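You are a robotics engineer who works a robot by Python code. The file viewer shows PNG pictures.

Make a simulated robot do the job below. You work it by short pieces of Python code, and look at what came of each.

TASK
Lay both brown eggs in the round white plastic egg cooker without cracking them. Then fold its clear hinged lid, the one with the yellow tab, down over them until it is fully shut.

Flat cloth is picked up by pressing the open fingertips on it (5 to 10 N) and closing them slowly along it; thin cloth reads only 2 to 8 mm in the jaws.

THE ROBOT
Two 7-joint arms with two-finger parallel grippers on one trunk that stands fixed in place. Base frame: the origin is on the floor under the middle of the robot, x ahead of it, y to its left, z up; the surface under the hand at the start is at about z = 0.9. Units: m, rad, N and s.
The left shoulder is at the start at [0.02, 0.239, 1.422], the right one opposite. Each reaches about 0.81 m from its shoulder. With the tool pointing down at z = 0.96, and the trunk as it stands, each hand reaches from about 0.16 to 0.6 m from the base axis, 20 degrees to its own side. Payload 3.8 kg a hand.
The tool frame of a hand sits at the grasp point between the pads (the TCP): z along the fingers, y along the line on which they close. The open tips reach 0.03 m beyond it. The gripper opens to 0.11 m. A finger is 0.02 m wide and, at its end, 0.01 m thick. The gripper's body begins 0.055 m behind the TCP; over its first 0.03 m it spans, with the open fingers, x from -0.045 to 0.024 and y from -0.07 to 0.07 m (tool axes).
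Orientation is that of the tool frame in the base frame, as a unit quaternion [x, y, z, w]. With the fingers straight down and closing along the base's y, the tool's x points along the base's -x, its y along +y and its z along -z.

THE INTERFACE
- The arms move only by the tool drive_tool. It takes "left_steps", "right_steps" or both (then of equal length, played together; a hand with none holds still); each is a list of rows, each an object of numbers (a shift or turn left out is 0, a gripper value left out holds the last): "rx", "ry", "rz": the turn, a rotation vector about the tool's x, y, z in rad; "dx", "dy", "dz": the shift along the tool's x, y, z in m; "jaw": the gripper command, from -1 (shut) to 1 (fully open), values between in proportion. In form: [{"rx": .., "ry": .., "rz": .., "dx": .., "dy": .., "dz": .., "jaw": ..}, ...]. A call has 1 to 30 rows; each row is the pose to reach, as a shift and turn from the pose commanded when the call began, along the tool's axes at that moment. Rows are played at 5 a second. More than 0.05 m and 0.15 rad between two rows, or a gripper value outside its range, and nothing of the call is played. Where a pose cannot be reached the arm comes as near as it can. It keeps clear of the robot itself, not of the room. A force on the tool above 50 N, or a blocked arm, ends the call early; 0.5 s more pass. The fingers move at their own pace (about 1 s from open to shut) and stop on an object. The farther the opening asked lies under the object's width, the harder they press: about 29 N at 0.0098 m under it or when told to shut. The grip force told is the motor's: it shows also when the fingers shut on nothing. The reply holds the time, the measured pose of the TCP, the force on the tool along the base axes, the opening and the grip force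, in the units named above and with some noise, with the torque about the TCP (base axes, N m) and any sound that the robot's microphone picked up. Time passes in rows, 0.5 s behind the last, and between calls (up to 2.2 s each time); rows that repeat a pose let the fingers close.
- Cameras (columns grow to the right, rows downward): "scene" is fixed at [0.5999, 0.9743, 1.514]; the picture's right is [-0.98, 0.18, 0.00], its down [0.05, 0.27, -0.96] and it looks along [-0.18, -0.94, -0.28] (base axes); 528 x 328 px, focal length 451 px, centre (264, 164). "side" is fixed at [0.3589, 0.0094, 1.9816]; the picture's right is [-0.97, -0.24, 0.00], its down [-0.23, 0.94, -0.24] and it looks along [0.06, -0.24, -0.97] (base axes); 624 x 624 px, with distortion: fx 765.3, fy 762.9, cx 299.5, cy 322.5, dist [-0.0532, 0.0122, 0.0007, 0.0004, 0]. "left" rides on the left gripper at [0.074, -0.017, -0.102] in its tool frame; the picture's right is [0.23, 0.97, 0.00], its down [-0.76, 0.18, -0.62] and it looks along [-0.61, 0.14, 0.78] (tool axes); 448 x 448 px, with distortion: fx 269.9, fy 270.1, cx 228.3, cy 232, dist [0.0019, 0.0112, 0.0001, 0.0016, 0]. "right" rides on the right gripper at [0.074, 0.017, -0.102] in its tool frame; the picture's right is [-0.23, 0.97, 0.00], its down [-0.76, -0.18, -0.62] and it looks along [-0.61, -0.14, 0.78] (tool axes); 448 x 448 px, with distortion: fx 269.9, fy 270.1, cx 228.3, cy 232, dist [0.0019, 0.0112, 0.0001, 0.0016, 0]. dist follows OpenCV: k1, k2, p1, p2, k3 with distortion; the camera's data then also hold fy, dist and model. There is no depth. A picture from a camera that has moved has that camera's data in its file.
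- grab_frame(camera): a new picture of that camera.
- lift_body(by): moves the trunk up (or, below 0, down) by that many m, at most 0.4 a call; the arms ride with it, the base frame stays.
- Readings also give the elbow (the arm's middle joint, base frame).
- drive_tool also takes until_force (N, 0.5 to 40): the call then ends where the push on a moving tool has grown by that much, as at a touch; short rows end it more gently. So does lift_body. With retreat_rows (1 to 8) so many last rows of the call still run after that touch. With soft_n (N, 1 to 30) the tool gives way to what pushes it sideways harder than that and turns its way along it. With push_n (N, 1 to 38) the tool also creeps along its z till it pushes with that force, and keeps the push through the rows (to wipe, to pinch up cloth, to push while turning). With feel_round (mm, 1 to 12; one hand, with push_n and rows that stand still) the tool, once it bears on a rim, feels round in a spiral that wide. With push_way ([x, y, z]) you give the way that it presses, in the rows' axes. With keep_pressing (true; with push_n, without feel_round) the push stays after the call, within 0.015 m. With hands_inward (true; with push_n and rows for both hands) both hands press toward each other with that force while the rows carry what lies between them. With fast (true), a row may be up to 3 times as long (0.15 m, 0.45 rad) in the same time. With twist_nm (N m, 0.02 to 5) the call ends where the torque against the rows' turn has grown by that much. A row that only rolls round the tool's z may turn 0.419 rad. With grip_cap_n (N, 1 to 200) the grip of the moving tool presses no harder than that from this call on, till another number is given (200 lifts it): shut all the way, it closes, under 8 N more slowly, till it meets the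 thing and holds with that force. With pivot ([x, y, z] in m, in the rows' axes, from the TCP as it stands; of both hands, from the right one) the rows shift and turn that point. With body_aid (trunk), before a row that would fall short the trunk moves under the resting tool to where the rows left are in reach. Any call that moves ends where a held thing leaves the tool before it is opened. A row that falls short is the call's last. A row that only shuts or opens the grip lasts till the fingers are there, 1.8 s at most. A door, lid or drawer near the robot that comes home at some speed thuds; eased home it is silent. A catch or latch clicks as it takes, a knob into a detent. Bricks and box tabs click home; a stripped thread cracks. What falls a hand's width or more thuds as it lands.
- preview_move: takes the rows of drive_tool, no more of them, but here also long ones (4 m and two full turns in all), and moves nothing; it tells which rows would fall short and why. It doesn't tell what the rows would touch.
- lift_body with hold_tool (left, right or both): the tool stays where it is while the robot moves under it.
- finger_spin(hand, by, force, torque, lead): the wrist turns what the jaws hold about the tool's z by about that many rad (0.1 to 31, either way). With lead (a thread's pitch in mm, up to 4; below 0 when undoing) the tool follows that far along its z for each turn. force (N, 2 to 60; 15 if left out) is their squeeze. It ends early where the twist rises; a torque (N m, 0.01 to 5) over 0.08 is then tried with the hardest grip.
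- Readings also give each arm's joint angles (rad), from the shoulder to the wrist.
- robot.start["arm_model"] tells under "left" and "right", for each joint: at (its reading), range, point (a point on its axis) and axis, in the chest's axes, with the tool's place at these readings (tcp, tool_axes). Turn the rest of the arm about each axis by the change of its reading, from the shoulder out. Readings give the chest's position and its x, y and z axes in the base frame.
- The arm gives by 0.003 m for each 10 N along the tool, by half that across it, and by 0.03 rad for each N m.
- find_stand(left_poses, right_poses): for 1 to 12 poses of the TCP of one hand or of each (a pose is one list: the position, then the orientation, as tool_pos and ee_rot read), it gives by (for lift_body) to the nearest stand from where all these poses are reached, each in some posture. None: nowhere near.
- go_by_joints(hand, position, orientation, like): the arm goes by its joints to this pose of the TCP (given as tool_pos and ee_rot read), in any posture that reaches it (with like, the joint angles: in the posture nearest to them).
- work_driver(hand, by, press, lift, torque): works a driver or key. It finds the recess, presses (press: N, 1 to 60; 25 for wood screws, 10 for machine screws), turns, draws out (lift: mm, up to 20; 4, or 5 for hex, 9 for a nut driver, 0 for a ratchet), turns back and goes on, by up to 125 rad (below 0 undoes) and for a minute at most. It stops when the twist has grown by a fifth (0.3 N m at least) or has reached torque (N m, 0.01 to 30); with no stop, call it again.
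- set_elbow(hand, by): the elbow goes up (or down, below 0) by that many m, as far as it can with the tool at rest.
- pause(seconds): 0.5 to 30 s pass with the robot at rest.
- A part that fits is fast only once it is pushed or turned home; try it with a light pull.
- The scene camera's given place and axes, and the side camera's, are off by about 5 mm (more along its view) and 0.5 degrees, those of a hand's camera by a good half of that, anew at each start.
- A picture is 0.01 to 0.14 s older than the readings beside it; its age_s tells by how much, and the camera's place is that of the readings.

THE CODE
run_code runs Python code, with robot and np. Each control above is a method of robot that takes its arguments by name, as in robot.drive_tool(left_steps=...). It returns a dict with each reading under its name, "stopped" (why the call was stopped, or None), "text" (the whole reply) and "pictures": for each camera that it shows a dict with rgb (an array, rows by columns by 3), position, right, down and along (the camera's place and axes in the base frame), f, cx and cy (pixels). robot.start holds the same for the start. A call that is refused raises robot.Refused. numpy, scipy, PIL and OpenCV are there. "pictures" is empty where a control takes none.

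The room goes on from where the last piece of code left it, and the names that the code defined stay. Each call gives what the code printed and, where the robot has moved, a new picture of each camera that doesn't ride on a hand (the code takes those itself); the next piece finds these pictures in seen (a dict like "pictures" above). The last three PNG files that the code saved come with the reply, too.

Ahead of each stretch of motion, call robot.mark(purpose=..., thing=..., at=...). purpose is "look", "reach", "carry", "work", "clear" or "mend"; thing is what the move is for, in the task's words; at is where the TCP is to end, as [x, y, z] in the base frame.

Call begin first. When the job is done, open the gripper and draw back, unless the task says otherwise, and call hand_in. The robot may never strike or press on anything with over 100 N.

Request:
begin()

```text
The code runs in /workdir/runs/start0.
time: 0.0
left_tool_pos: [0.3571, 0.0223, 1.4111]
left_ee_rot: [0.0, 1.0, 0.0, 0.0]
left_ft_force: [0.1, 0.4, 0.1]
left_moment: [-0.01, 0.02, 0.0]
left_gripper_width: 0.1099
left_finger_force: 0.0
left_joint angles: [2.084, 0.323, -1.599, 1.772, 2.073, -1.607, 1.45]
left_elbow: [0.2955, 0.3126, 1.5765]
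right_tool_pos: [0.2865, -0.2127, 1.3192]
right_ee_rot: [0.001, 1.0, 0.0, 0.0]
right_ft_force: [0.5, 0.0, -0.4]
right_moment: [-0.02, 0.0, 0.01]
right_gripper_width: 0.1099
right_finger_force: 0.1
right_joint angles: [1.381, 0.941, -1.004, 2.396, -1.335, 1.93, -1.674]
right_elbow: [0.2309, -0.4841, 1.3979]
trunk travel left (down, up): [-0.518, 0.052]
chest position: [-0.0007, -0.0002, 1.4223]
chest axes: [[1.0, 0.0, 0.0], [0.0, 1.0, 0.0], [0.0, 0.0, 1.0]]
at 0 s; pictures: scene, side
```

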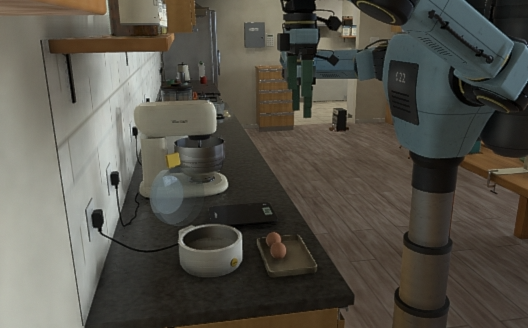

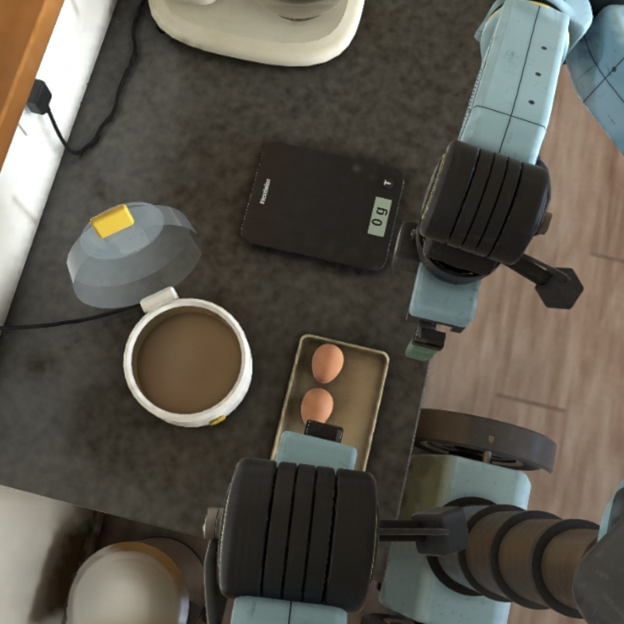

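```python
import cv2
from PIL import Image
print(robot.start.keys())
print(robot.start['arm_model'])
P={}
for c in ['scene','side','left','right']:
    r=robot.grab_frame(camera=c)
    p=r['pictures'][c]; P[c]=p
    print(c,{k:(v if k!='rgb' else v.shape) for k,v in p.items()})
def save(name,img,s=1,crop=None):
    if crop: img=img[crop[1]:crop[3],crop[0]:crop[2]]
    Image.fromarray(cv2.resize(np.asarray(img,dtype=np.uint8),None,fx=s,fy=s,interpolation=cv2.INTER_CUBIC)).save(name)
save('a.png',P['scene']['rgb'],5,(130,130,330,300))
save('b.png',P['side']['rgb'],3,(50,180,410,480))
save('c.png',np.hstack([P['left']['rgb'],P['right']['rgb']]),2)
```

```text
dict_keys(['stopped', 'text', 'time', 'left_tool_pos', 'left_ee_rot', 'left_ft_force', 'left_moment', 'left_gripper_width', 'left_finger_force', 'left_joint angles', 'left_elbow', 'right_tool_pos', 'right_ee_rot', 'right_ft_force', 'right_moment', 'right_gripper_width', 'right_finger_force', 'right_joint angles', 'right_elbow', 'trunk travel left (down, up)', 'chest position', 'chest axes', 'pictures', 'arm_model'])
{'left': {'at': [2.08375, 0.32306, -1.59802, 1.77151, 2.07397, -1.60762, 1.45107], 'range': [[-1.15192, 2.96706], [-0.40143, 2.56563], [-2.56563, 2.56563], [0.03491, 2.51327], [-2.86234, 2.86234], [-2.00713, 2.00713], [-3.00197, 3.00197]], 'point': [[0.02, 0.1698, 0.0], [0.02, 0.2388, 0.0], [0.0999, 0.2695, 0.045], [0.295, 0.3131, 0.1539], [0.332, 0.2222, 0.1717], [0.3561, 0.0214, 0.1791], [0.3562, 0.0215, 0.1241]], 'axis': [[0.0, -1.0, 0.0], [-0.4907, 0.0, 0.8713], [-0.8262, -0.3174, -0.4654], [0.483, 0.0259, -0.8752], [-0.1193, 0.9922, -0.0365], [-0.9928, -0.1194, -0.0005], [-0.0004, -0.0004, 1.0]], 'slides': [False, False, False, False, False, False, False], 'tcp': [0.3562, 0.0215, -0.0109], 'tool_axes':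 [[-1.0, 0.0, -0.0004], [0.0, 1.0, 0.0004], [0.0004, 0.0004, -1.0]]}, 'right': {'at': [1.38108, 0.94038, -1.00287, 2.39599, -1.33483, 1.93016, -1.67377], 'range': [[-1.15192, 2.96706], [-0.40143, 2.56563], [-2.56563, 2.56563], [0.03491, 2.51327], [-2.86234, 2.86234], [-2.00713, 2.00713], [-3.00197, 3.00197]], 'point': [[0.02, -0.1698, 0.0], [0.02, -0.2388, 0.0], [0.076, -0.3169, -0.0108], [0.2294, -0.4846, -0.024], [0.267, -0.4014, 0.0161], [0.2867, -0.213, 0.0875], [0.2867, -0.213, 0.0325]], 'axis': [[0.0, -1.0, 0.0], [-0.1886, 0.0, -0.9821], [0.5788, -0.8078, -0.1112], [-0.2678, -0.3171, 0.9098], [0.0973, 0.9306, 0.3529], [-0.9946, 0.1039, 0.0004], [-0.0002, 0.0013, -1.0]], 'slides': [False, False, False, False, False, False, False], 'tcp': [0.2867, -0.2128, -0.1025], 'tool_axes': [[-1.0, 0.0011, 0.0002], [0.0011, 1.0, 0.0013], [-0.0002, 0.0013, -1.0]]}}
scene {'position': array([0.5999, 0.9743, 1.514 ]), 'right': array([-0.9831,  0.183 ,  0.    ]), 'down': array([ 0.0507,  0.2722, -0.9609]), 'along': array([-0.1758, -0.9447, -0.2768]), 'f': 450.6, 'cx': 264.0, 'cy': 164.0, 'age_s': 0.091, 'rgb': (328, 528, 3)}
side {'position': array([0.3589, 0.0094, 1.9816]), 'right': array([-0.9719, -0.2354,  0.    ]), 'down': array([-0.2282,  0.9424, -0.2446]), 'along': array([ 0.0576, -0.2377, -0.9696]), 'f': 765.3, 'cx': 299.5, 'cy': 322.5, 'fy': 762.9, 'dist': array([-0.0532,  0.0122,  0.0007,  0.0004,  0.    ]), 'model': 'radial', 'age_s': 0.091, 'rgb': (624, 624, 3)}
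left {'position': array([0.282 , 0.0059, 1.5131]), 'right': array([-0.2282,  0.9736,  0.0012]), 'down': array([0.761 , 0.1776, 0.6239]), 'along': array([ 0.6072,  0.1433, -0.7815]), 'f': 269.9, 'cx': 228.3, 'cy': 232.0, 'fy': 270.1, 'dist': array([0.0019, 0.0112, 0.0001, 0.0016, 0.    ]), 'model': 'radial', 'age_s': 0.103, 'rgb': (448, 448, 3)}
right {'position': array([ 0.2127, -0.1939,  1.4213]), 'right': array([0.2272, 0.9739, 0.0019]), 'down': array([ 0.7614, -0.1789,  0.6232]), 'along': array([ 0.6072, -0.14  , -0.7821]), 'f': 269.9, 'cx': 228.3, 'cy': 232.0, 'fy': 270.1, 'dist': array([0.0019, 0.0112, 0.0001, 0.0016, 0.    ]), 'model': 'radial', 'age_s': 0.081, 'rgb': (448, 448, 3)}
at 0 s; pictures: a.png, b.png, c.png
```

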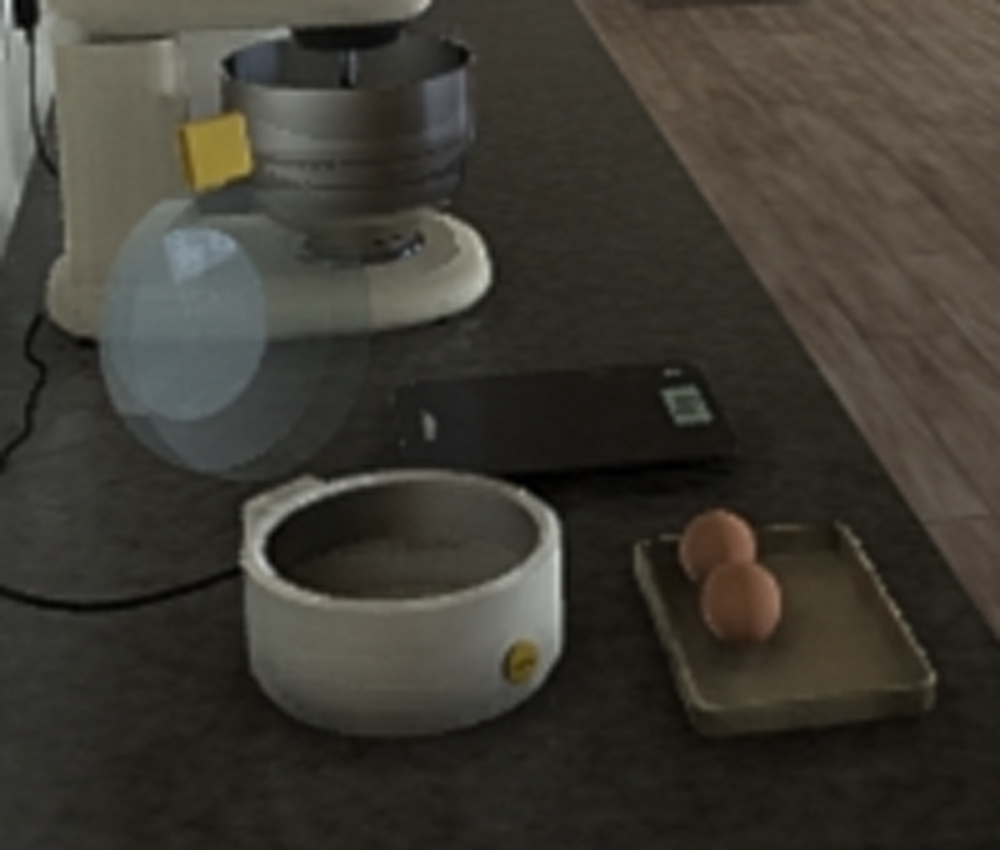

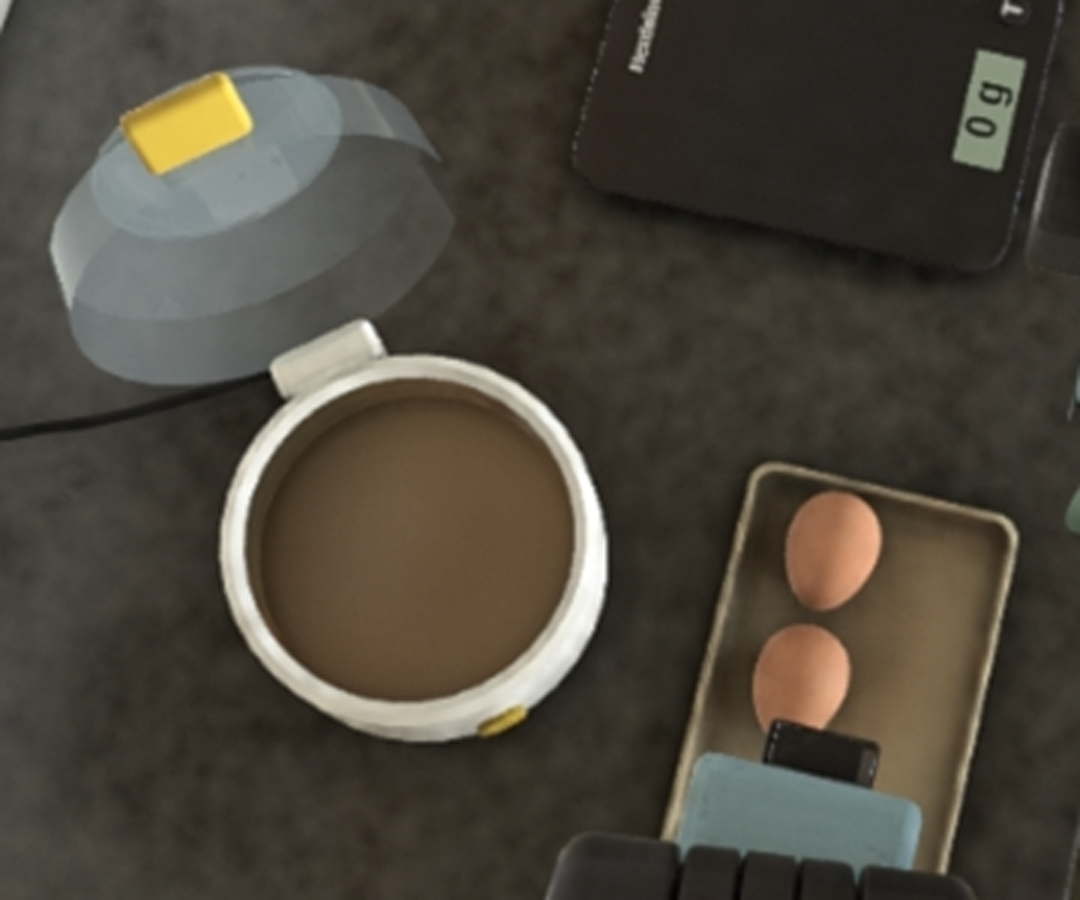

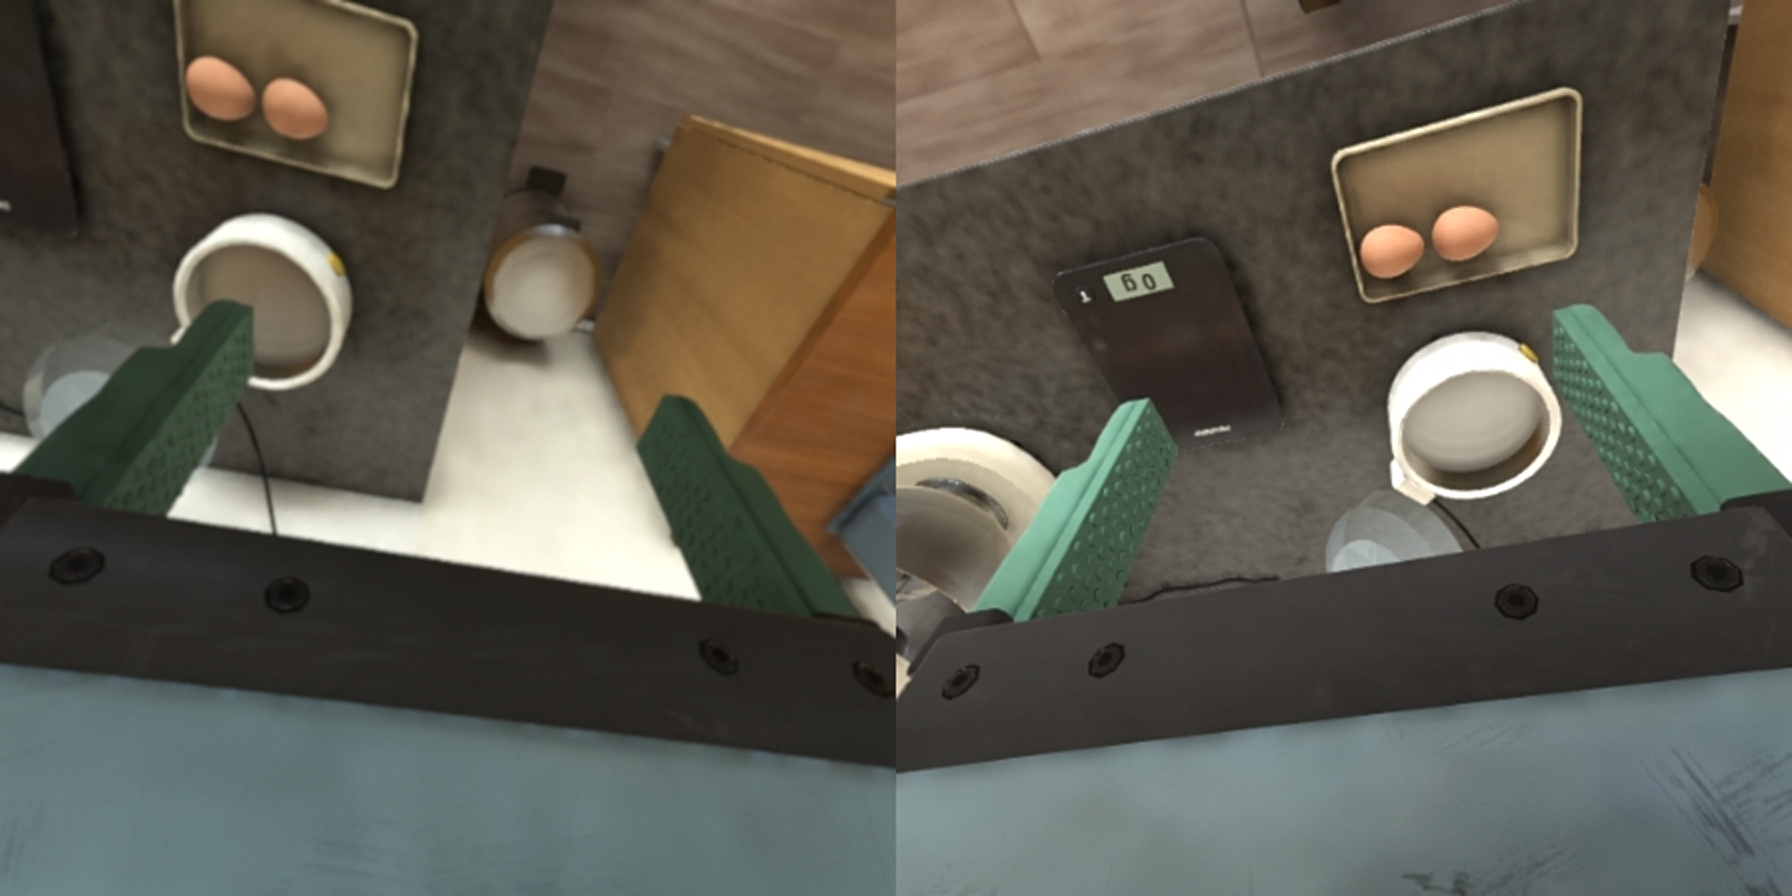

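```python
from scipy.spatial.transform import Rotation as Rot, Slerp
from scipy.optimize import least_squares
np.set_printoptions(precision=4,suppress=True)
def grab(c,n=1):
    ps=[robot.grab_frame(camera=c)['pictures'][c] for i in range(n)]
    p=dict(ps[0]); p['rgb']=np.mean([q['rgb'].astype(float) for q in ps],0).round().astype(np.uint8)
    for k in ['position','right','down','along']: p[k]=np.mean([q[k] for q in ps],0)
    return p
def KD(p):
    K=np.array([[p['f'],0,p['cx']],[0,p.get('fy',p['f']),p['cy']],[0,0,1.]]); D=np.array(p.get('dist',np.zeros(5)),float)
    R=np.array([p['right'],p['down'],p['along']]); return K,D,R
def proj(p,X):
    K,D,R=KD(p); X=np.atleast_2d(X).astype(float)
    Y=(X-p['position'])@R.T
    return cv2.projectPoints(Y,np.zeros(3),np.zeros(3),K,D)[0].reshape(-1,2)
def ray(p,uv):
    K,D,R=KD(p); n=cv2.undistortPoints(np.array(uv,float).reshape(1,1,2),K,D).ravel()
    d=R.T@np.array([n[0],n[1],1]); return d/np.linalg.norm(d)
def onz(p,uv,z):
    d=ray(p,uv); return p['position']+d*(z-p['position'][2])/d[2]
def tri(obs):
    A=np.zeros((3,3));b=np.zeros(3)
    for p,uv in obs:
        d=ray(p,uv);M=np.eye(3)-np.outer(d,d);A+=M;b+=M@p['position']
    X=np.linalg.solve(A,b)
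    return X,[ (proj(p,X)[0]-uv).round(1) for p,uv in obs]
P={c:grab(c,6) for c in ['scene','side','left','right']}
P0=P
def eggmask(img):
    f=img.astype(float); r,g,b=f[...,0],f[...,1],f[...,2]
    return ((r>1.25*g)&(r>90)&(g<1.55*b)).astype(np.uint8)
for c in P:
    m=eggmask(P[c]['rgb']); n,l,s,ce=cv2.connectedComponentsWithStats(m)
    print(c,[(s[i].tolist(),ce[i].round(1).tolist()) for i in range(1,n) if 100<s[i,4]<1500])
def zoom(name,p,crop,s,pts=None,gamma=1.0,grid=10):
    img=p['rgb'][crop[1]:crop[3],crop[0]:crop[2]]
    img=(255*(img/255.)**gamma).astype(np.uint8)
    im=cv2.resize(img,None,fx=s,fy=s,interpolation=cv2.INTER_CUBIC)
    if grid:
        for x in range(-(-crop[0]//grid)*grid,crop[2],grid):
            X=int((x-crop[0]+.5)*s); cv2.line(im,(X,0),(X,8),(255,255,0)); 
            if x%(2*grid)==0: cv2.putText(im,str(x),(X-12,20),0,.4,(255,255,0))
        for y in range(-(-crop[1]//grid)*grid,crop[3],grid):
            Y=int((y-crop[1]+.5)*s); cv2.line(im,(0,Y),(8,Y),(255,255,0)); 
            if y%(2*grid)==0: cv2.putText(im,str(y),(10,Y+4),0,.4,(255,255,0))
    if pts is not None:
        for uv in proj(p,pts):
            if np.all(np.abs(uv)<5000): cv2.circle(im,(int((uv[0]-crop[0]+.5)*s),int((uv[1]-crop[1]+.5)*s)),1,(255,0,0),-1)
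    if name: Image.fromarray(im).save(name)
    return im
zoom('a.png',P['scene'],(140,140,330,290),6,gamma=.6)
zoom('b.png',P['left'],(0,0,220,250),5,gamma=.9)
zoom('c.png',P['right'],(190,30,360,300),5)
```

```text
scene [([33, 0, 72, 15, 244], [63.1, 6.5]), ([273, 232, 13, 24, 122], [279.9, 243.5])]
side [([312, 344, 33, 40, 1019], [327.1, 362.7]), ([301, 388, 34, 36, 957], [316.9, 405.3])]
left [([410, 0, 38, 20, 256], [433.1, 9.7]), ([92, 27, 36, 33, 847], [109.0, 43.7]), ([131, 38, 34, 32, 819], [146.7, 54.0]), ([402, 73, 46, 13, 131], [422.5, 79.3])]
right [([0, 0, 28, 17, 147], [11.1, 6.0]), ([233, 95, 30, 16, 193], [248.1, 102.8]), ([267, 95, 35, 36, 833], [283.5, 114.3]), ([232, 111, 32, 28, 696], [247.1, 124.6])]
at 0 s; pictures: a.png, b.png, c.png
```

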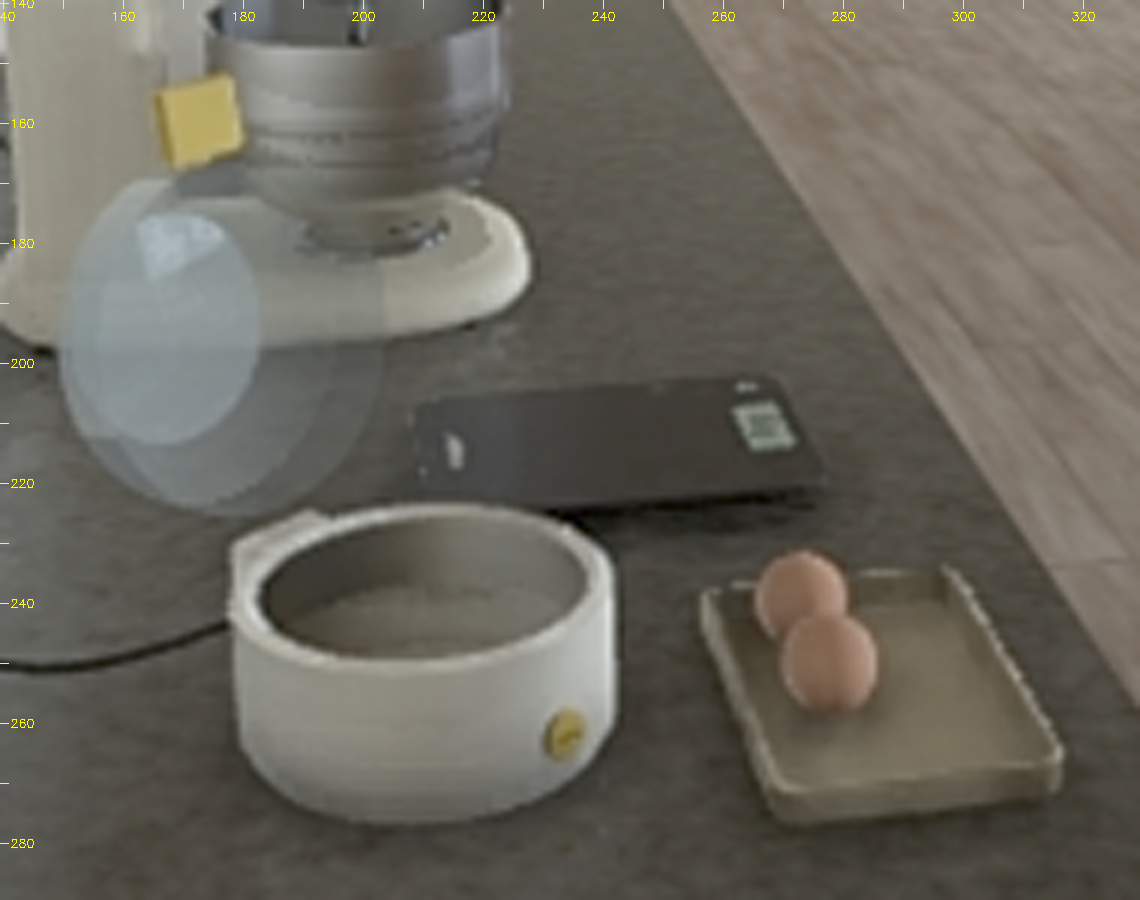

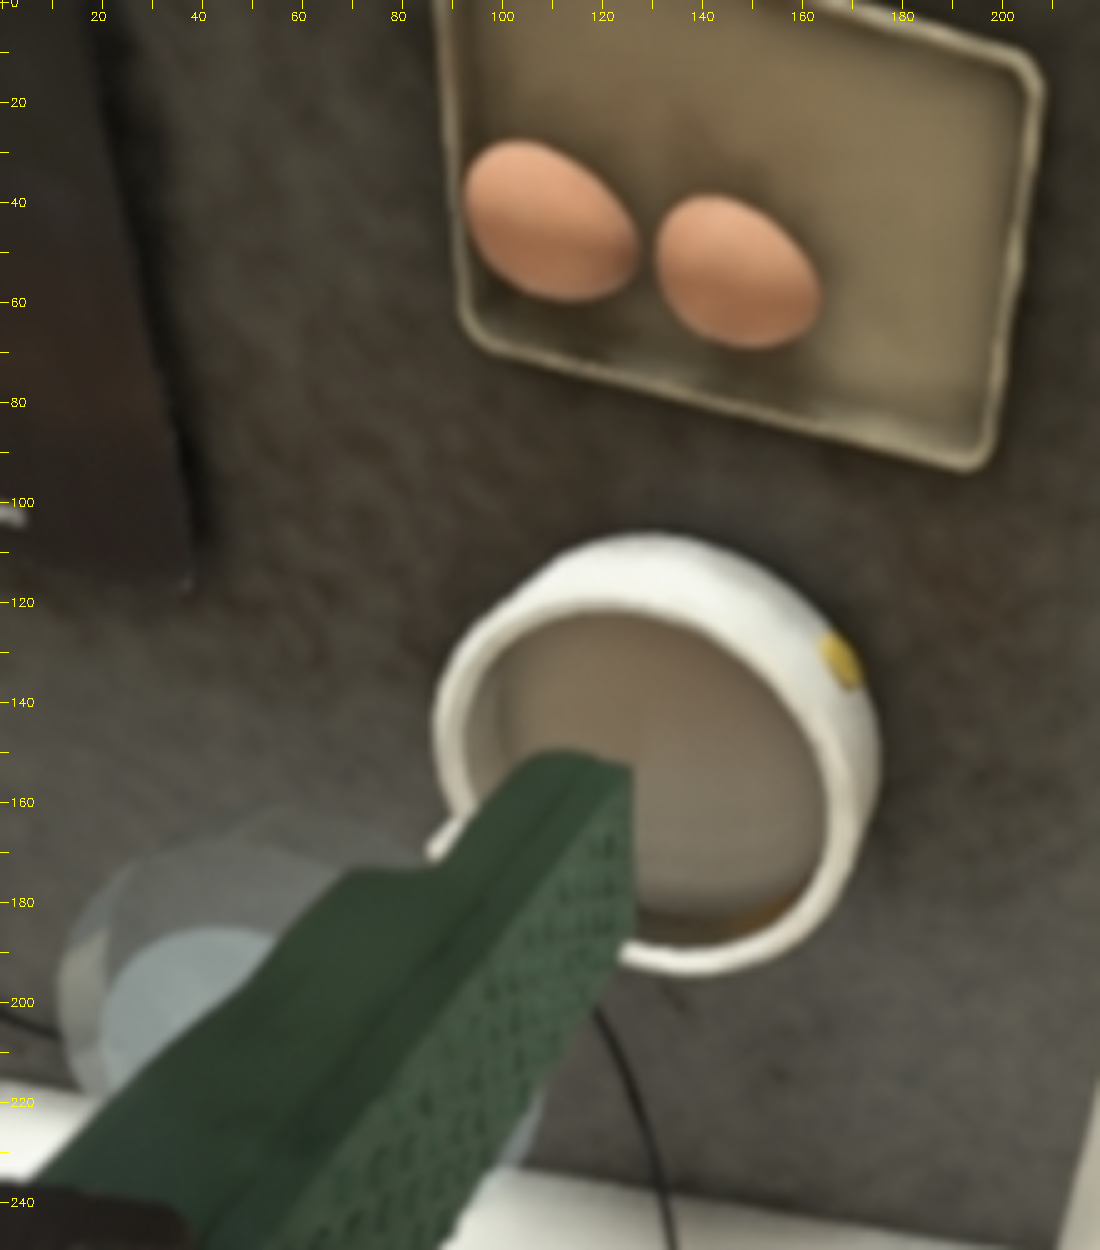

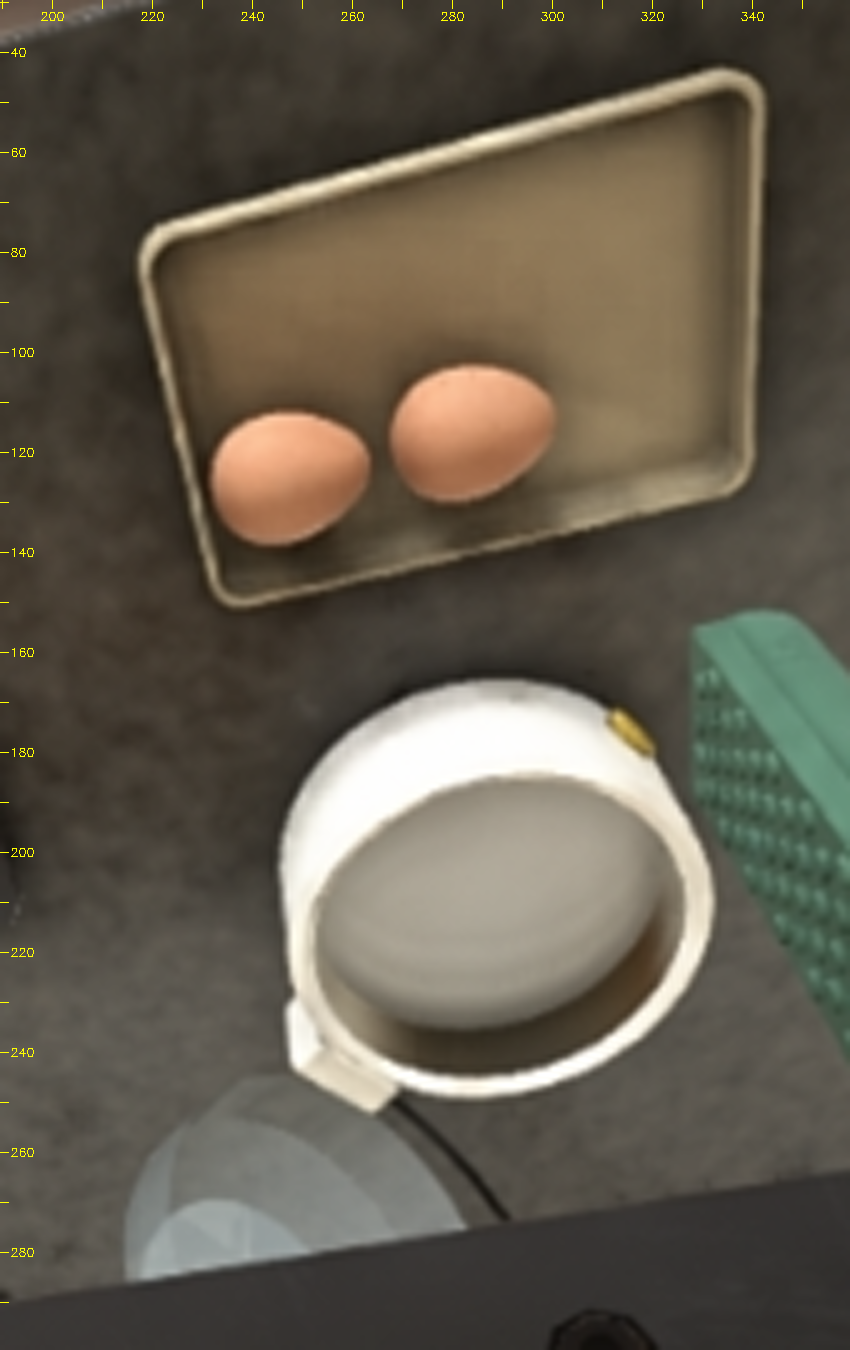

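```python
sc,sd,L,Rr=P['scene'],P['side'],P['left'],P['right']
pts={'A':{'scene':(272.5,238.6),'side':(327.1,362.7),'left':(109.3,43.7),'right':(247.2,124.8)},
'B':{'scene':(277.6,249.7),'side':(316.6,407),'left':(147,54),'right':(283.6,116.2)},
'btn':{'scene':(233.4,262),'side':(217,420),'left':(167.5,131.5),'right':(315.7,176.2)},
'tab':{'scene':(172.7,159.8),'side':(112,220.6)},
}
for k,v in pts.items(): print(k,tri([(P[c],np.array(uv)) for c,uv in v.items()]))
zoom('a.png',sd,(55,190,265,440),5,gamma=.8)
zoom('b.png',sd,(260,320,400,450),7,gamma=.8)
```

```text
A (array([ 0.3639, -0.1924,  0.9452]), [array([-2.1,  0.6]), array([3.4, 4.8]), array([-4.6, -2.7]), array([1.5, 1.3])])
B (array([ 0.3639, -0.1293,  0.9419]), [array([-2.7,  0.4]), array([3.3, 5.1]), array([-4.2, -2.7]), array([1.7, 0.5])])
btn (array([ 0.4909, -0.0806,  0.9431]), [array([-2.4,  0.3]), array([3.5, 4.8]), array([-3. , -1.7]), array([1.2, 1.2])])
tab (array([ 0.633 , -0.2509,  1.1824]), [array([-1.8, -0.6]), array([4.2, 1.8])])
at 0 s; pictures: a.png, b.png
```

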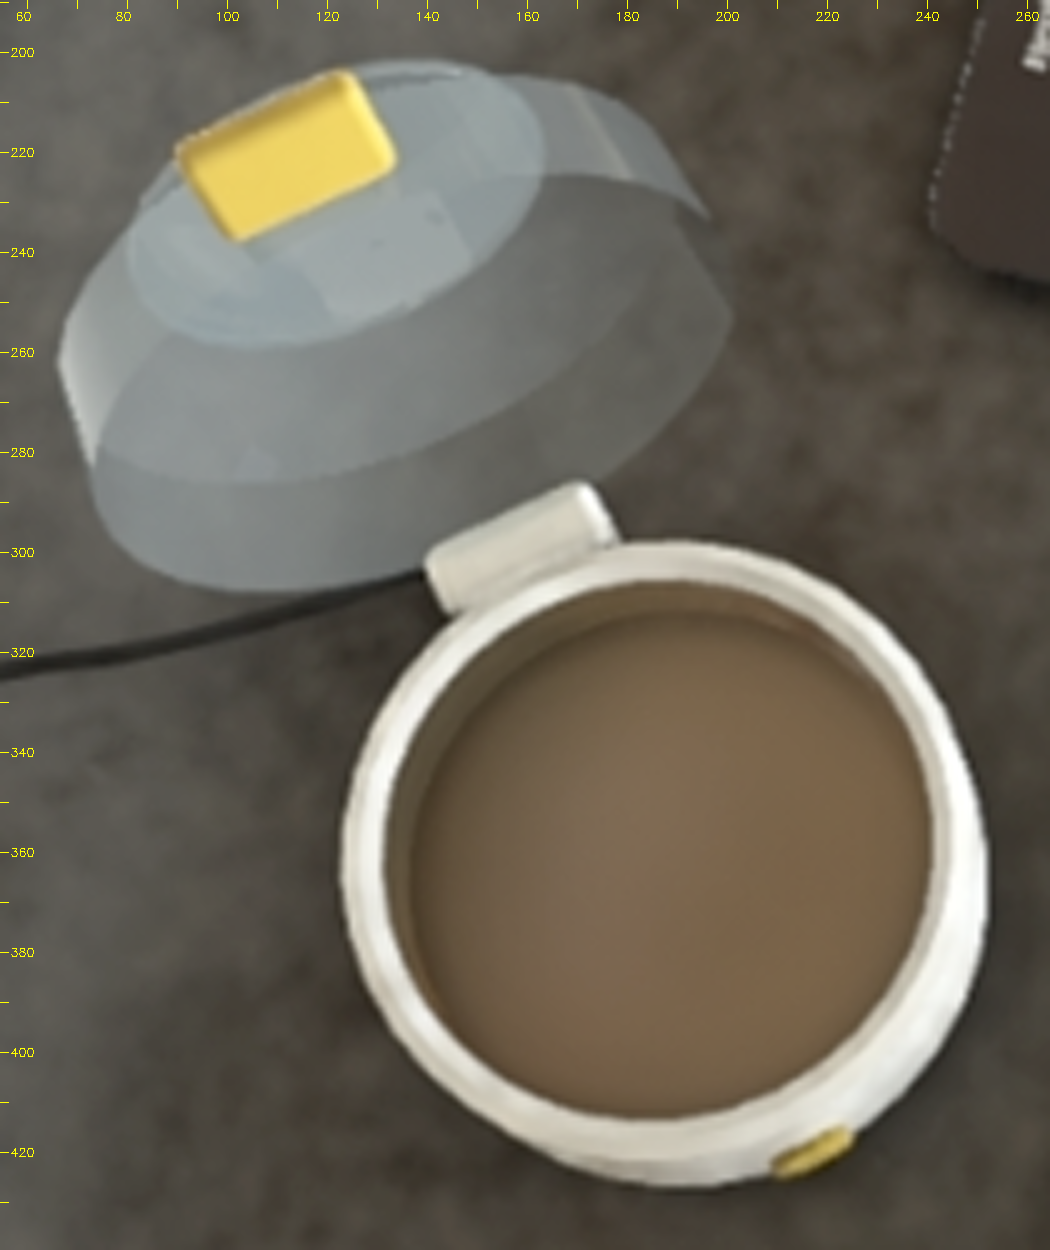

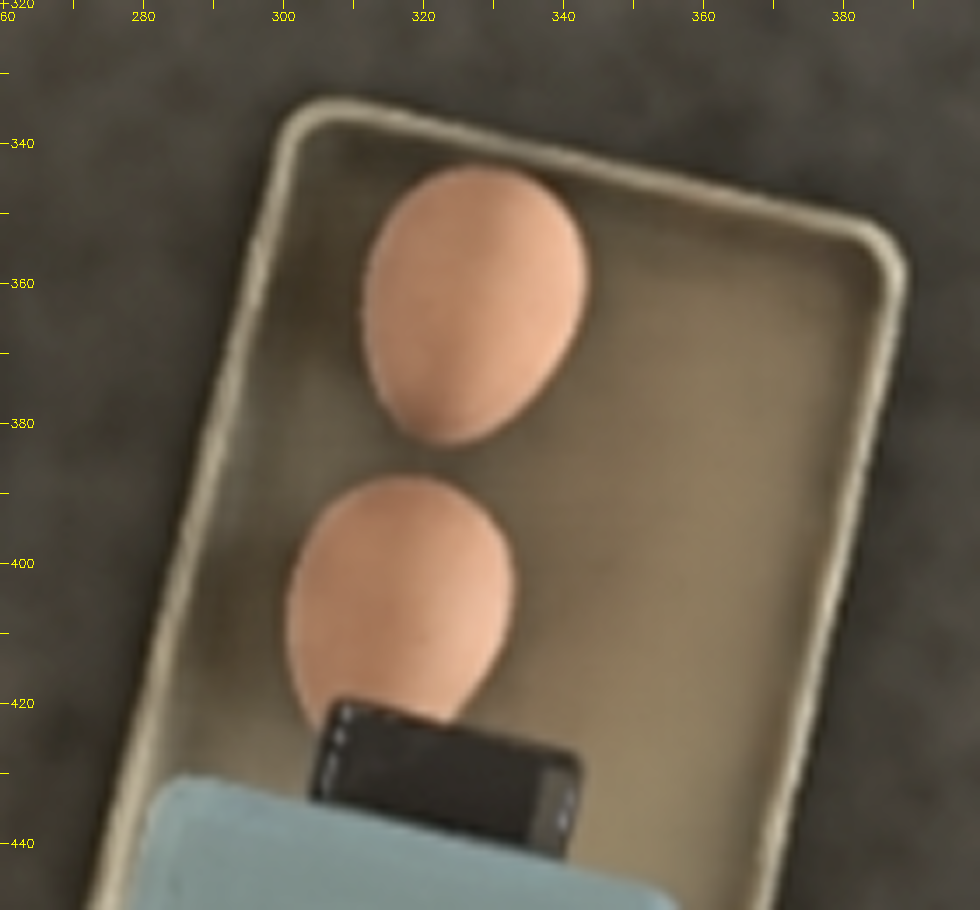

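```python
from scipy.ndimage import map_coordinates, gaussian_filter1d
def fit_edge(p,c0,ax,ang,sign,w=3.0,n=48,skip=None):
    g=p['rgb'].astype(float).mean(2); out=[]
    for t in np.linspace(0,2*np.pi,n,endpoint=False):
        Rm=np.array([[np.cos(ang),-np.sin(ang)],[np.sin(ang),np.cos(ang)]])
        q=np.array(c0)+Rm@np.array([ax[0]*np.cos(t),ax[1]*np.sin(t)]); nn=Rm@np.array([np.cos(t)/ax[0],np.sin(t)/ax[1]]); nn/=np.linalg.norm(nn)
        if skip and skip(q): continue
        s=np.linspace(-w,w,61); xy=q[None]+s[:,None]*nn
        v=map_coordinates(g,[xy[:,1],xy[:,0]],order=3); d=gaussian_filter1d(v,4,order=1)*sign
        i=d.argmax()
        if 3<i<57: out.append(xy[i])
    return np.array(out)
def ell(zp,org,s):
    a=(np.array(zp,float)/s+org-.5).astype(np.float32); (c,ax,an)=cv2.fitEllipse(a); return c,np.array(ax)/2,np.radians(an)
rim={}
rim['side']=fit_edge(sd,*ell([(385,860),(660,581),(932,840),(650,1119),(465,660),(850,1040),(860,660)],np.array([55,190]),5),1)
rim['right']=fit_edge(Rr,*ell([(315,945),(530,775),(684,900),(470,1077),(390,825),(620,1020),(360,1035)],np.array([190,30]),5),1)
rim['left']=fit_edge(L,*ell([(465,735),(610,611),(828,825),(690,948),(760,680),(790,910),(500,650)],np.array([0,0]),5),1,skip=lambda q:q[0]<130 and q[1]>152)
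rim['scene']=fit_edge(sc,*ell([(260,600),(440,516),(588,578),(400,659),(320,540),(530,630),(550,537)],np.array([140,140]),6),1,w=2)
print({k:len(v) for k,v in rim.items()})
pts.update({'t1':{'side':(302.5,336.3),'right':(234.7,149.1),'left':(94.3,66.7),'scene':(257.3,238.8)},
't2':{'side':(386,353.8),'right':(220.5,78.1),'scene':(296.8,234.7)},
't3':{'right':(339.5,46.5),'left':(205.5,13.1),'scene':(315.5,266.2)},
't4':{'right':(337.9,126.3),'left':(195.5,91.3),'scene':(269.8,270.3)},
'disp':{'scene':(266.7,210.5),'side':(379.2,216.6),'right':(120.8,140.2)}})
def corr(p,d):
    q=dict(p); R=np.array([p['right'],p['down'],p['along']])
    q['position']=p['position']+R.T@d[:3]
    R2=Rot.from_rotvec(d[3:6]).as_matrix()@R
    q['right'],q['down'],q['along']=R2; return q
cams=['scene','side','left','right']; names=list(pts)
X0=np.array([tri([(P[c],np.array(uv)) for c,uv in pts[k].items()])[0] for k in names])
def rays(p,uv):
    K,D,R=KD(p); n=cv2.undistortPoints(np.array(uv,float).reshape(-1,1,2),K,D).reshape(-1,2)
    d=np.c_[n,np.ones(len(n))]@R; return d/np.linalg.norm(d,axis=1)[:,None]
def circ(c,r,e1=(1,0,0),e2=(0,1,0),n=120):
    t=np.linspace(0,2*np.pi,n,endpoint=False); return np.array(c)+r*(np.cos(t)[:,None]*np.array(e1)+np.sin(t)[:,None]*np.array(e2))
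def curve_res(p,C,uv):
    q=proj(p,C); tg=np.roll(q,-1,0)-np.roll(q,1,0); tg/=np.linalg.norm(tg,axis=1)[:,None]
    i=((uv[:,None]-q[None])**2).sum(2).argmin(1); d=uv-q[i]; return d[:,0]*tg[i,1]-d[:,1]*tg[i,0]
sig={'scene':[.003,.003,.006,.005,.005,.005],'side':[.003,.003,.006,.005,.005,.005],'left':[.002,.002,.003,.003,.003,.003],'right':[.002,.002,.003,.003,.003,.003]}
def res(x):
    Q={c:corr(P0[c],x[6*i:6*i+6]) for i,c in enumerate(cams)}; r=[x[6*i:6*i+6]/sig[c] for i,c in enumerate(cams)]
    for c in cams: r.append(curve_res(Q[c],circ(x[24:27],x[27]),rim[c])/1.0)
    X=x[28:].reshape(-1,3)
    for k,Xk in zip(names,X):
        for c,uv in pts[k].items(): r.append((proj(Q[c],Xk)[0]-uv)/.5)
    zt=[X[names.index(k),2] for k in ['t1','t2','t3','t4']]; r.append((np.array(zt)-np.mean(zt))/.0005)
    return np.concatenate(r)
s=least_squares(res,np.r_[np.zeros(24),.54,-.15,.99,.072,X0.ravel()],x_scale=.003)
x=s.x; print(s.cost,x[:24].reshape(4,6),x[24:28]); print(dict(zip(names,x[28:].reshape(-1,3))))
print('sd',np.sqrt(np.diag(np.linalg.inv(s.jac.T@s.jac)))[24:31])
CD={c:x[6*i:6*i+6] for i,c in enumerate(cams)}
Q={c:corr(P0[c],CD[c]) for c in cams}; cc=x[24:27]; Ri=x[27]
M=np.vstack([circ(cc,Ri),circ(cc,Ri+.011),circ(cc-[0,0,.04],Ri),circ(cc-[0,0,.075],Ri+.011)])
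zoom('a.png',Q['scene'],(140,140,330,290),6,M,gamma=.6);zoom('b.png',Q['side'],(55,190,265,440),4,M);zoom('c.png',Q['right'],(190,130,360,300),5,M);
```

```text
{'side': 48, 'right': 48, 'left': 37, 'scene': 48}
31.19317385270093 [[-0.0024  0.0022 -0.0001  0.0063  0.0052 -0.003 ]
 [ 0.0009  0.0024 -0.0021  0.0063 -0.0015 -0.0012]
 [-0.0016 -0.0018 -0.0004 -0.0016  0.0025 -0.0006]
 [ 0.0009  0.0016 -0.0028  0.0003 -0.0028  0.0017]] [ 0.5494 -0.1438  0.9799  0.0739]
{'A': array([ 0.3656, -0.1919,  0.9346]), 'B': array([ 0.3658, -0.1278,  0.9322]), 'btn': array([ 0.494 , -0.0781,  0.9347]), 'tab': array([ 0.6376, -0.2481,  1.172 ]), 't1': array([ 0.4081, -0.2229,  0.9251]), 't2': array([ 0.287 , -0.2235,  0.9253]), 't3': array([ 0.2864, -0.035 ,  0.9251]), 't4': array([ 0.4073, -0.0339,  0.9253]), 'disp': array([ 0.341 , -0.4243,  0.9287])}
sd [0.0023 0.0018 0.0034 0.0004 0.002  0.002  0.004 ]
at 0 s; pictures: a.png, b.png, c.png
```

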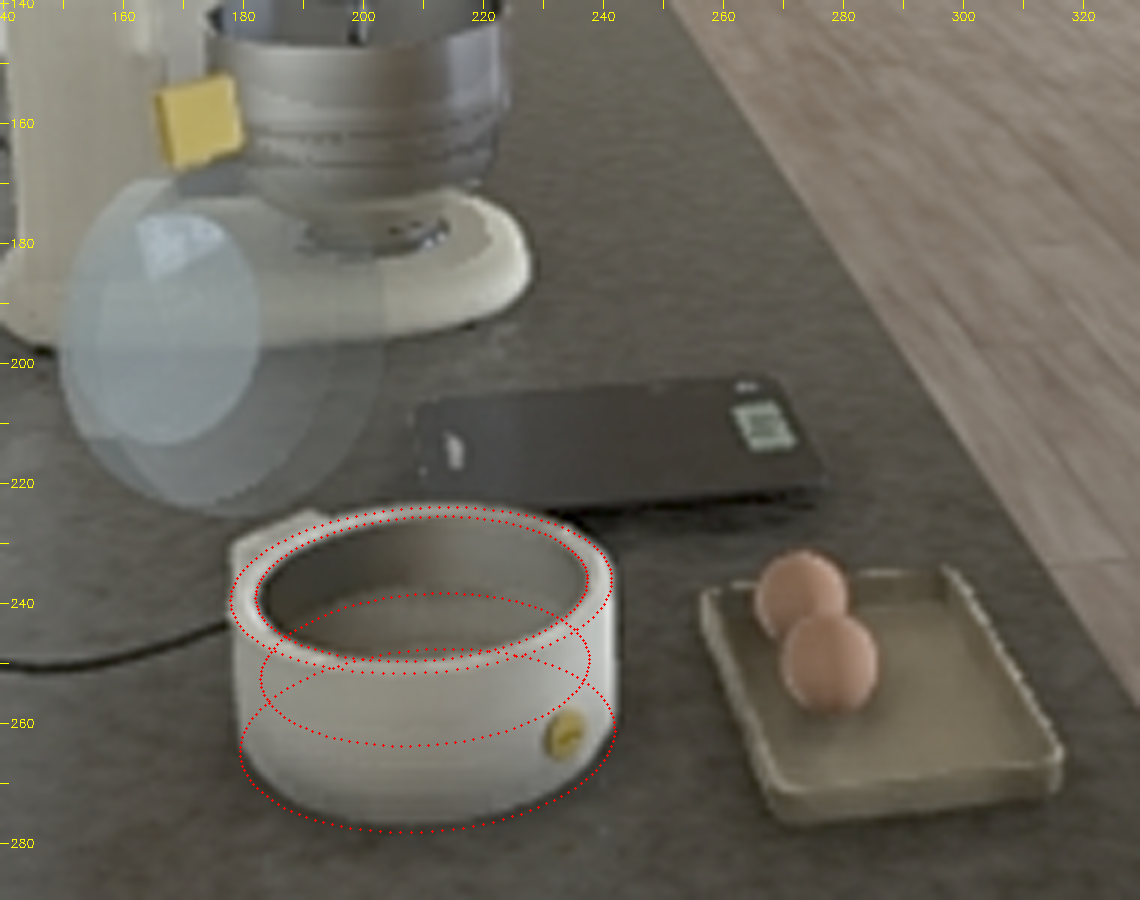

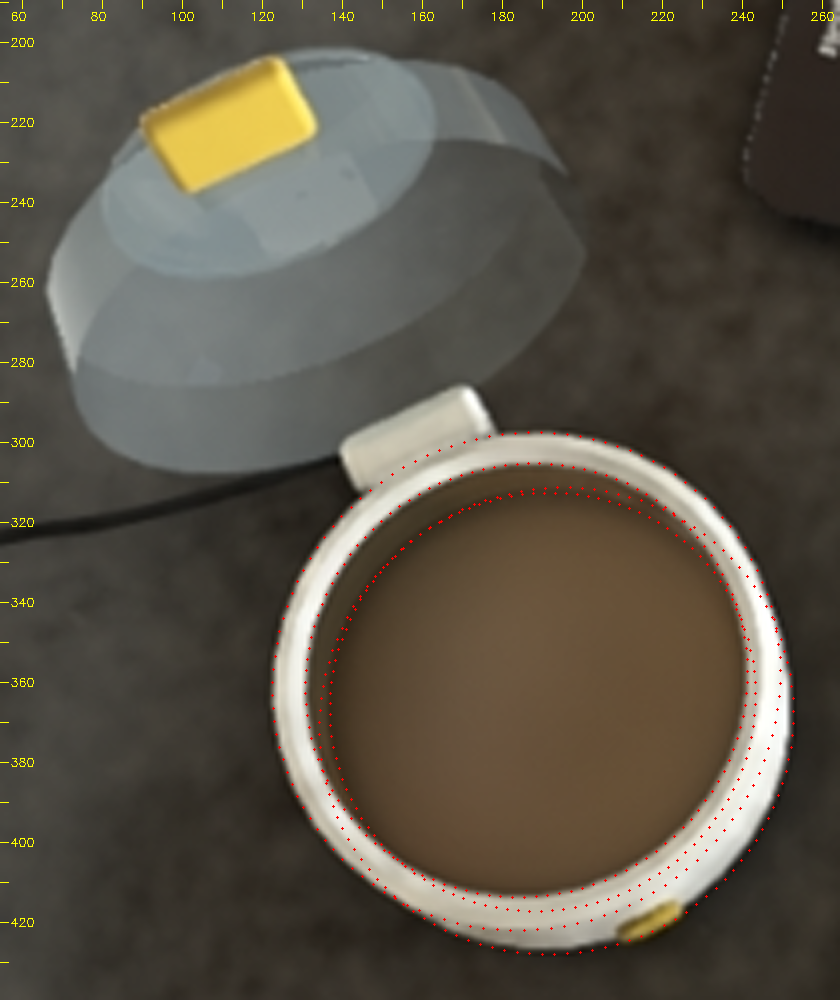

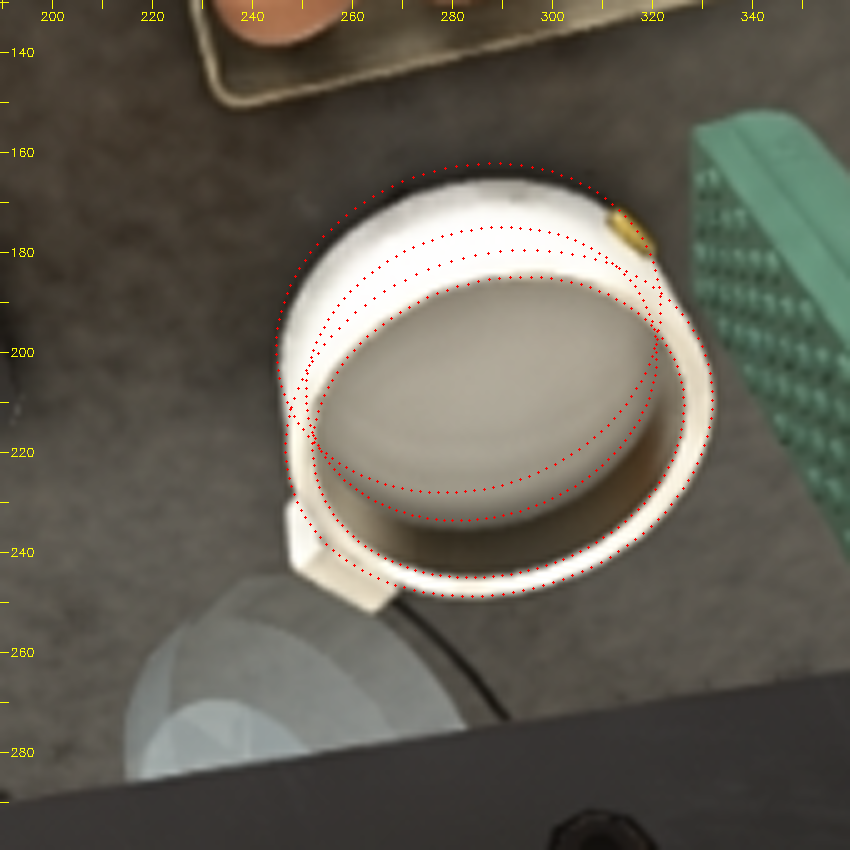

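```python
Z=np.array([0,0,1.]); u=np.array([.645,-.764,0]); u/=np.linalg.norm(u); hx=np.cross(Z,u)
def Rxz(x,z):
    z=np.array(z,float);z/=np.linalg.norm(z);x=np.array(x,float);x-=z*(x@z);x/=np.linalg.norm(x); return Rot.from_matrix(np.c_[x,np.cross(z,x),z])
cmd={h:(np.array(robot.start[h+'_tool_pos']),Rot.from_quat(robot.start[h+'_ee_rot'])) for h in ['left','right']}
def jaw(w): return float(np.clip(w/.11*2-1,-1,1))
def rows(poses,h='right',base=None):
    p0,R0=base or cmd[h]; out=[]
    for q in poses:
        d=R0.inv().apply(q[0]-p0); r=(R0.inv()*q[1]).as_rotvec()
        o=dict(dx=float(d[0]),dy=float(d[1]),dz=float(d[2]),rx=float(r[0]),ry=float(r[1]),rz=float(r[2]))
        if len(q)>2 and q[2] is not None: o['jaw']=jaw(q[2])
        out.append(o)
    return out
Rp=Rxz([0,1,0],-Z); Rc=Rxz(-u,-Z)
def Rl(t):
    t=np.radians(t); return Rxz(-u*np.cos(t)-Z*np.sin(t),u*np.sin(t)-Z*np.cos(t))
H=cc+u*.095
def arc(a,r=.195): a=np.radians(a); return H+r*(-u*np.cos(a)+Z*np.sin(a))
seq=[(np.array([.366,-.13,1.06]),Rp),(np.array([.366,-.13,.95]),Rp),(np.array([.366,-.13,1.05]),Rp),(cc+u*.031+Z*.06,Rc),(cc+u*.031,Rc),(cc+u*.031+Z*.06,Rc),(np.array([.366,-.19,1.05]),Rp),(np.array([.366,-.19,.95]),Rp),(cc-u*.031+Z*.06,Rc),(cc-u*.031,Rc),(cc+Z*.15,Rl(20))]+[(arc(a),Rl(38)) for a in [103,80,60,40,20,0]]
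print(robot.preview_move(right_steps=rows(seq))['text'])
```

```text
every row is in reach
at 0 s; pictures: scene, side
```

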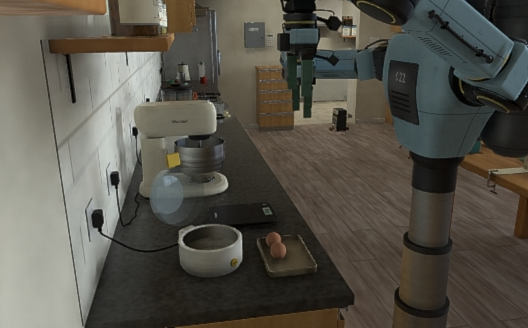

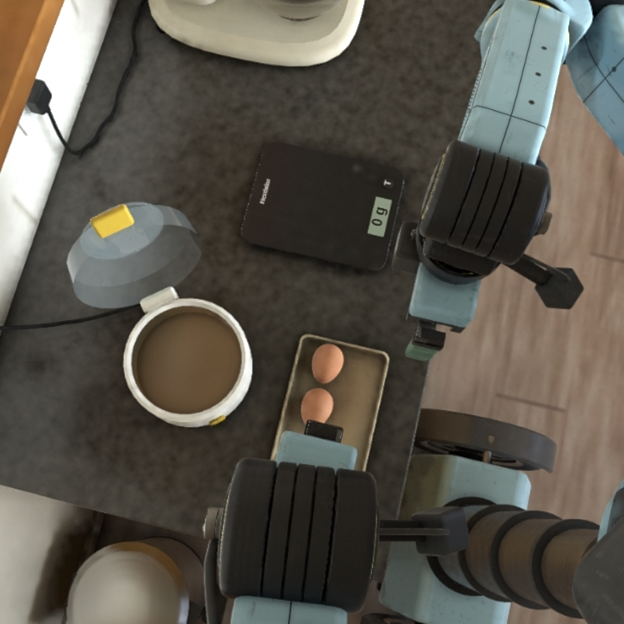

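```python
from scipy.special import comb
def bez(ctrl,t):
    n=len(ctrl)-1; return sum(comb(n,i)*t**i*(1-t)**(n-i)*np.array(c,float) for i,c in enumerate(ctrl))
def ease(t,a=.25):
    v=1/(1-a)
    return v*t*t/(2*a) if t<a else (1-v*(1-t)**2/(2*a) if t>1-a else v*(t-a/2))
def path(ctrl,R1,n,w0=None,w1=None,h='right',rs=(0,1),ws=(0,1)):
    p0,R0=cmd[h]; C=np.array([bez([p0]+list(ctrl),t) for t in np.linspace(0,1,400)])
    sl=np.r_[0,np.cumsum(np.linalg.norm(np.diff(C,axis=0),axis=1))]; sl/=sl[-1]
    S=Slerp([0,1],Rot.concatenate([R0,R1])); out=[]
    for i in range(1,n+1):
        e=ease(i/n); p=np.array([np.interp(e,sl,C[:,k]) for k in range(3)])
        out.append((p,S(np.clip((e-rs[0])/(rs[1]-rs[0]),0,1)),None if w1 is None else w0+(w1-w0)*np.clip((e-ws[0])/(ws[1]-ws[0]),0,1)))
    return out
def show(r,h='right'):
    print('stopped',r['stopped'],{k.replace(h+'_',''):r[k] for k in r if k.startswith(h+'_')},r.get('chest position'),[ (k,r[k]) for k in r if 'sound' in k or 'heard' in k])
def go(poses,h='right',**kw):
    global last
    r=robot.drive_tool(**{h+'_steps':rows(poses,h)},**kw); last=r
    if r['stopped'] is None: cmd[h]=(np.array(poses[-1][0]),poses[-1][1])
    else: cmd[h]=(np.array(r[h+'_tool_pos']),Rot.from_quat(r[h+'_ee_rot']))
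    show(r,h); return r
robot.mark(purpose='reach',thing='first brown egg',at=[.366,-.130,.951])
r=go(path([[.366,-.130,1.17],[.366,-.130,1.015]],Rp,16,.11,.058))
print(r['text'])
P1={c:grab(c,5) for c in ['scene','side','right','left']}
zoom('a.png',corr(P1['right'],CD['right']),(0,0,448,448),2,x[28:].reshape(-1,3),grid=20)
zoom('b.png',P1['scene'],(210,150,340,290),7,gamma=.6);zoom('c.png',P1['left'],(0,0,220,200),4);
```

```text
stopped None {'tool_pos': [0.3656, -0.1303, 1.0141], 'ee_rot': [0.705, 0.709, 0.0, 0.0], 'ft_force': [-0.2, -0.4, 0.6], 'moment': [0.02, -0.01, 0.0], 'gripper_width': 0.0571, 'finger_force': 0.2, 'joint angles': [0.925, 0.613, -1.466, 1.843, -2.149, 1.452, -0.337], 'elbow': [0.2458, -0.3976, 1.2569]} [-0.0006, -0.0001, 1.4227] []
time: 3.9
left_tool_pos: [0.3572, 0.0224, 1.411]
left_ee_rot: [0.0, 1.0, 0.0, 0.0]
left_ft_force: [0.3, 0.0, -0.7]
left_moment: [-0.02, 0.01, 0.01]
left_gripper_width: 0.1099
left_finger_force: 0.1
left_joint angles: [2.084, 0.323, -1.599, 1.772, 2.073, -1.607, 1.452]
left_elbow: [0.2955, 0.3126, 1.5765]
right_tool_pos: [0.3656, -0.1303, 1.0141]
right_ee_rot: [0.705, 0.709, 0.0, 0.0]
right_ft_force: [-0.2, -0.4, 0.6]
right_moment: [0.02, -0.01, 0.0]
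right_gripper_width: 0.0571
right_finger_force: 0.2
right_joint angles: [0.925, 0.613, -1.466, 1.843, -2.149, 1.452, -0.337]
right_elbow: [0.2458, -0.3976, 1.2569]
right joints allow a turn about the tool's z of: [4.014, -2.793]
trunk travel left (down, up): [-0.518, 0.052]
chest position: [-0.0006, -0.0001, 1.4227]
chest axes: [[1.0, 0.0, -0.0001], [0.0, 1.0, -0.0001], [0.0001, 0.0001, 1.0]]
at 4 s; pictures: scene, side, a.png, b.png, c.png
```

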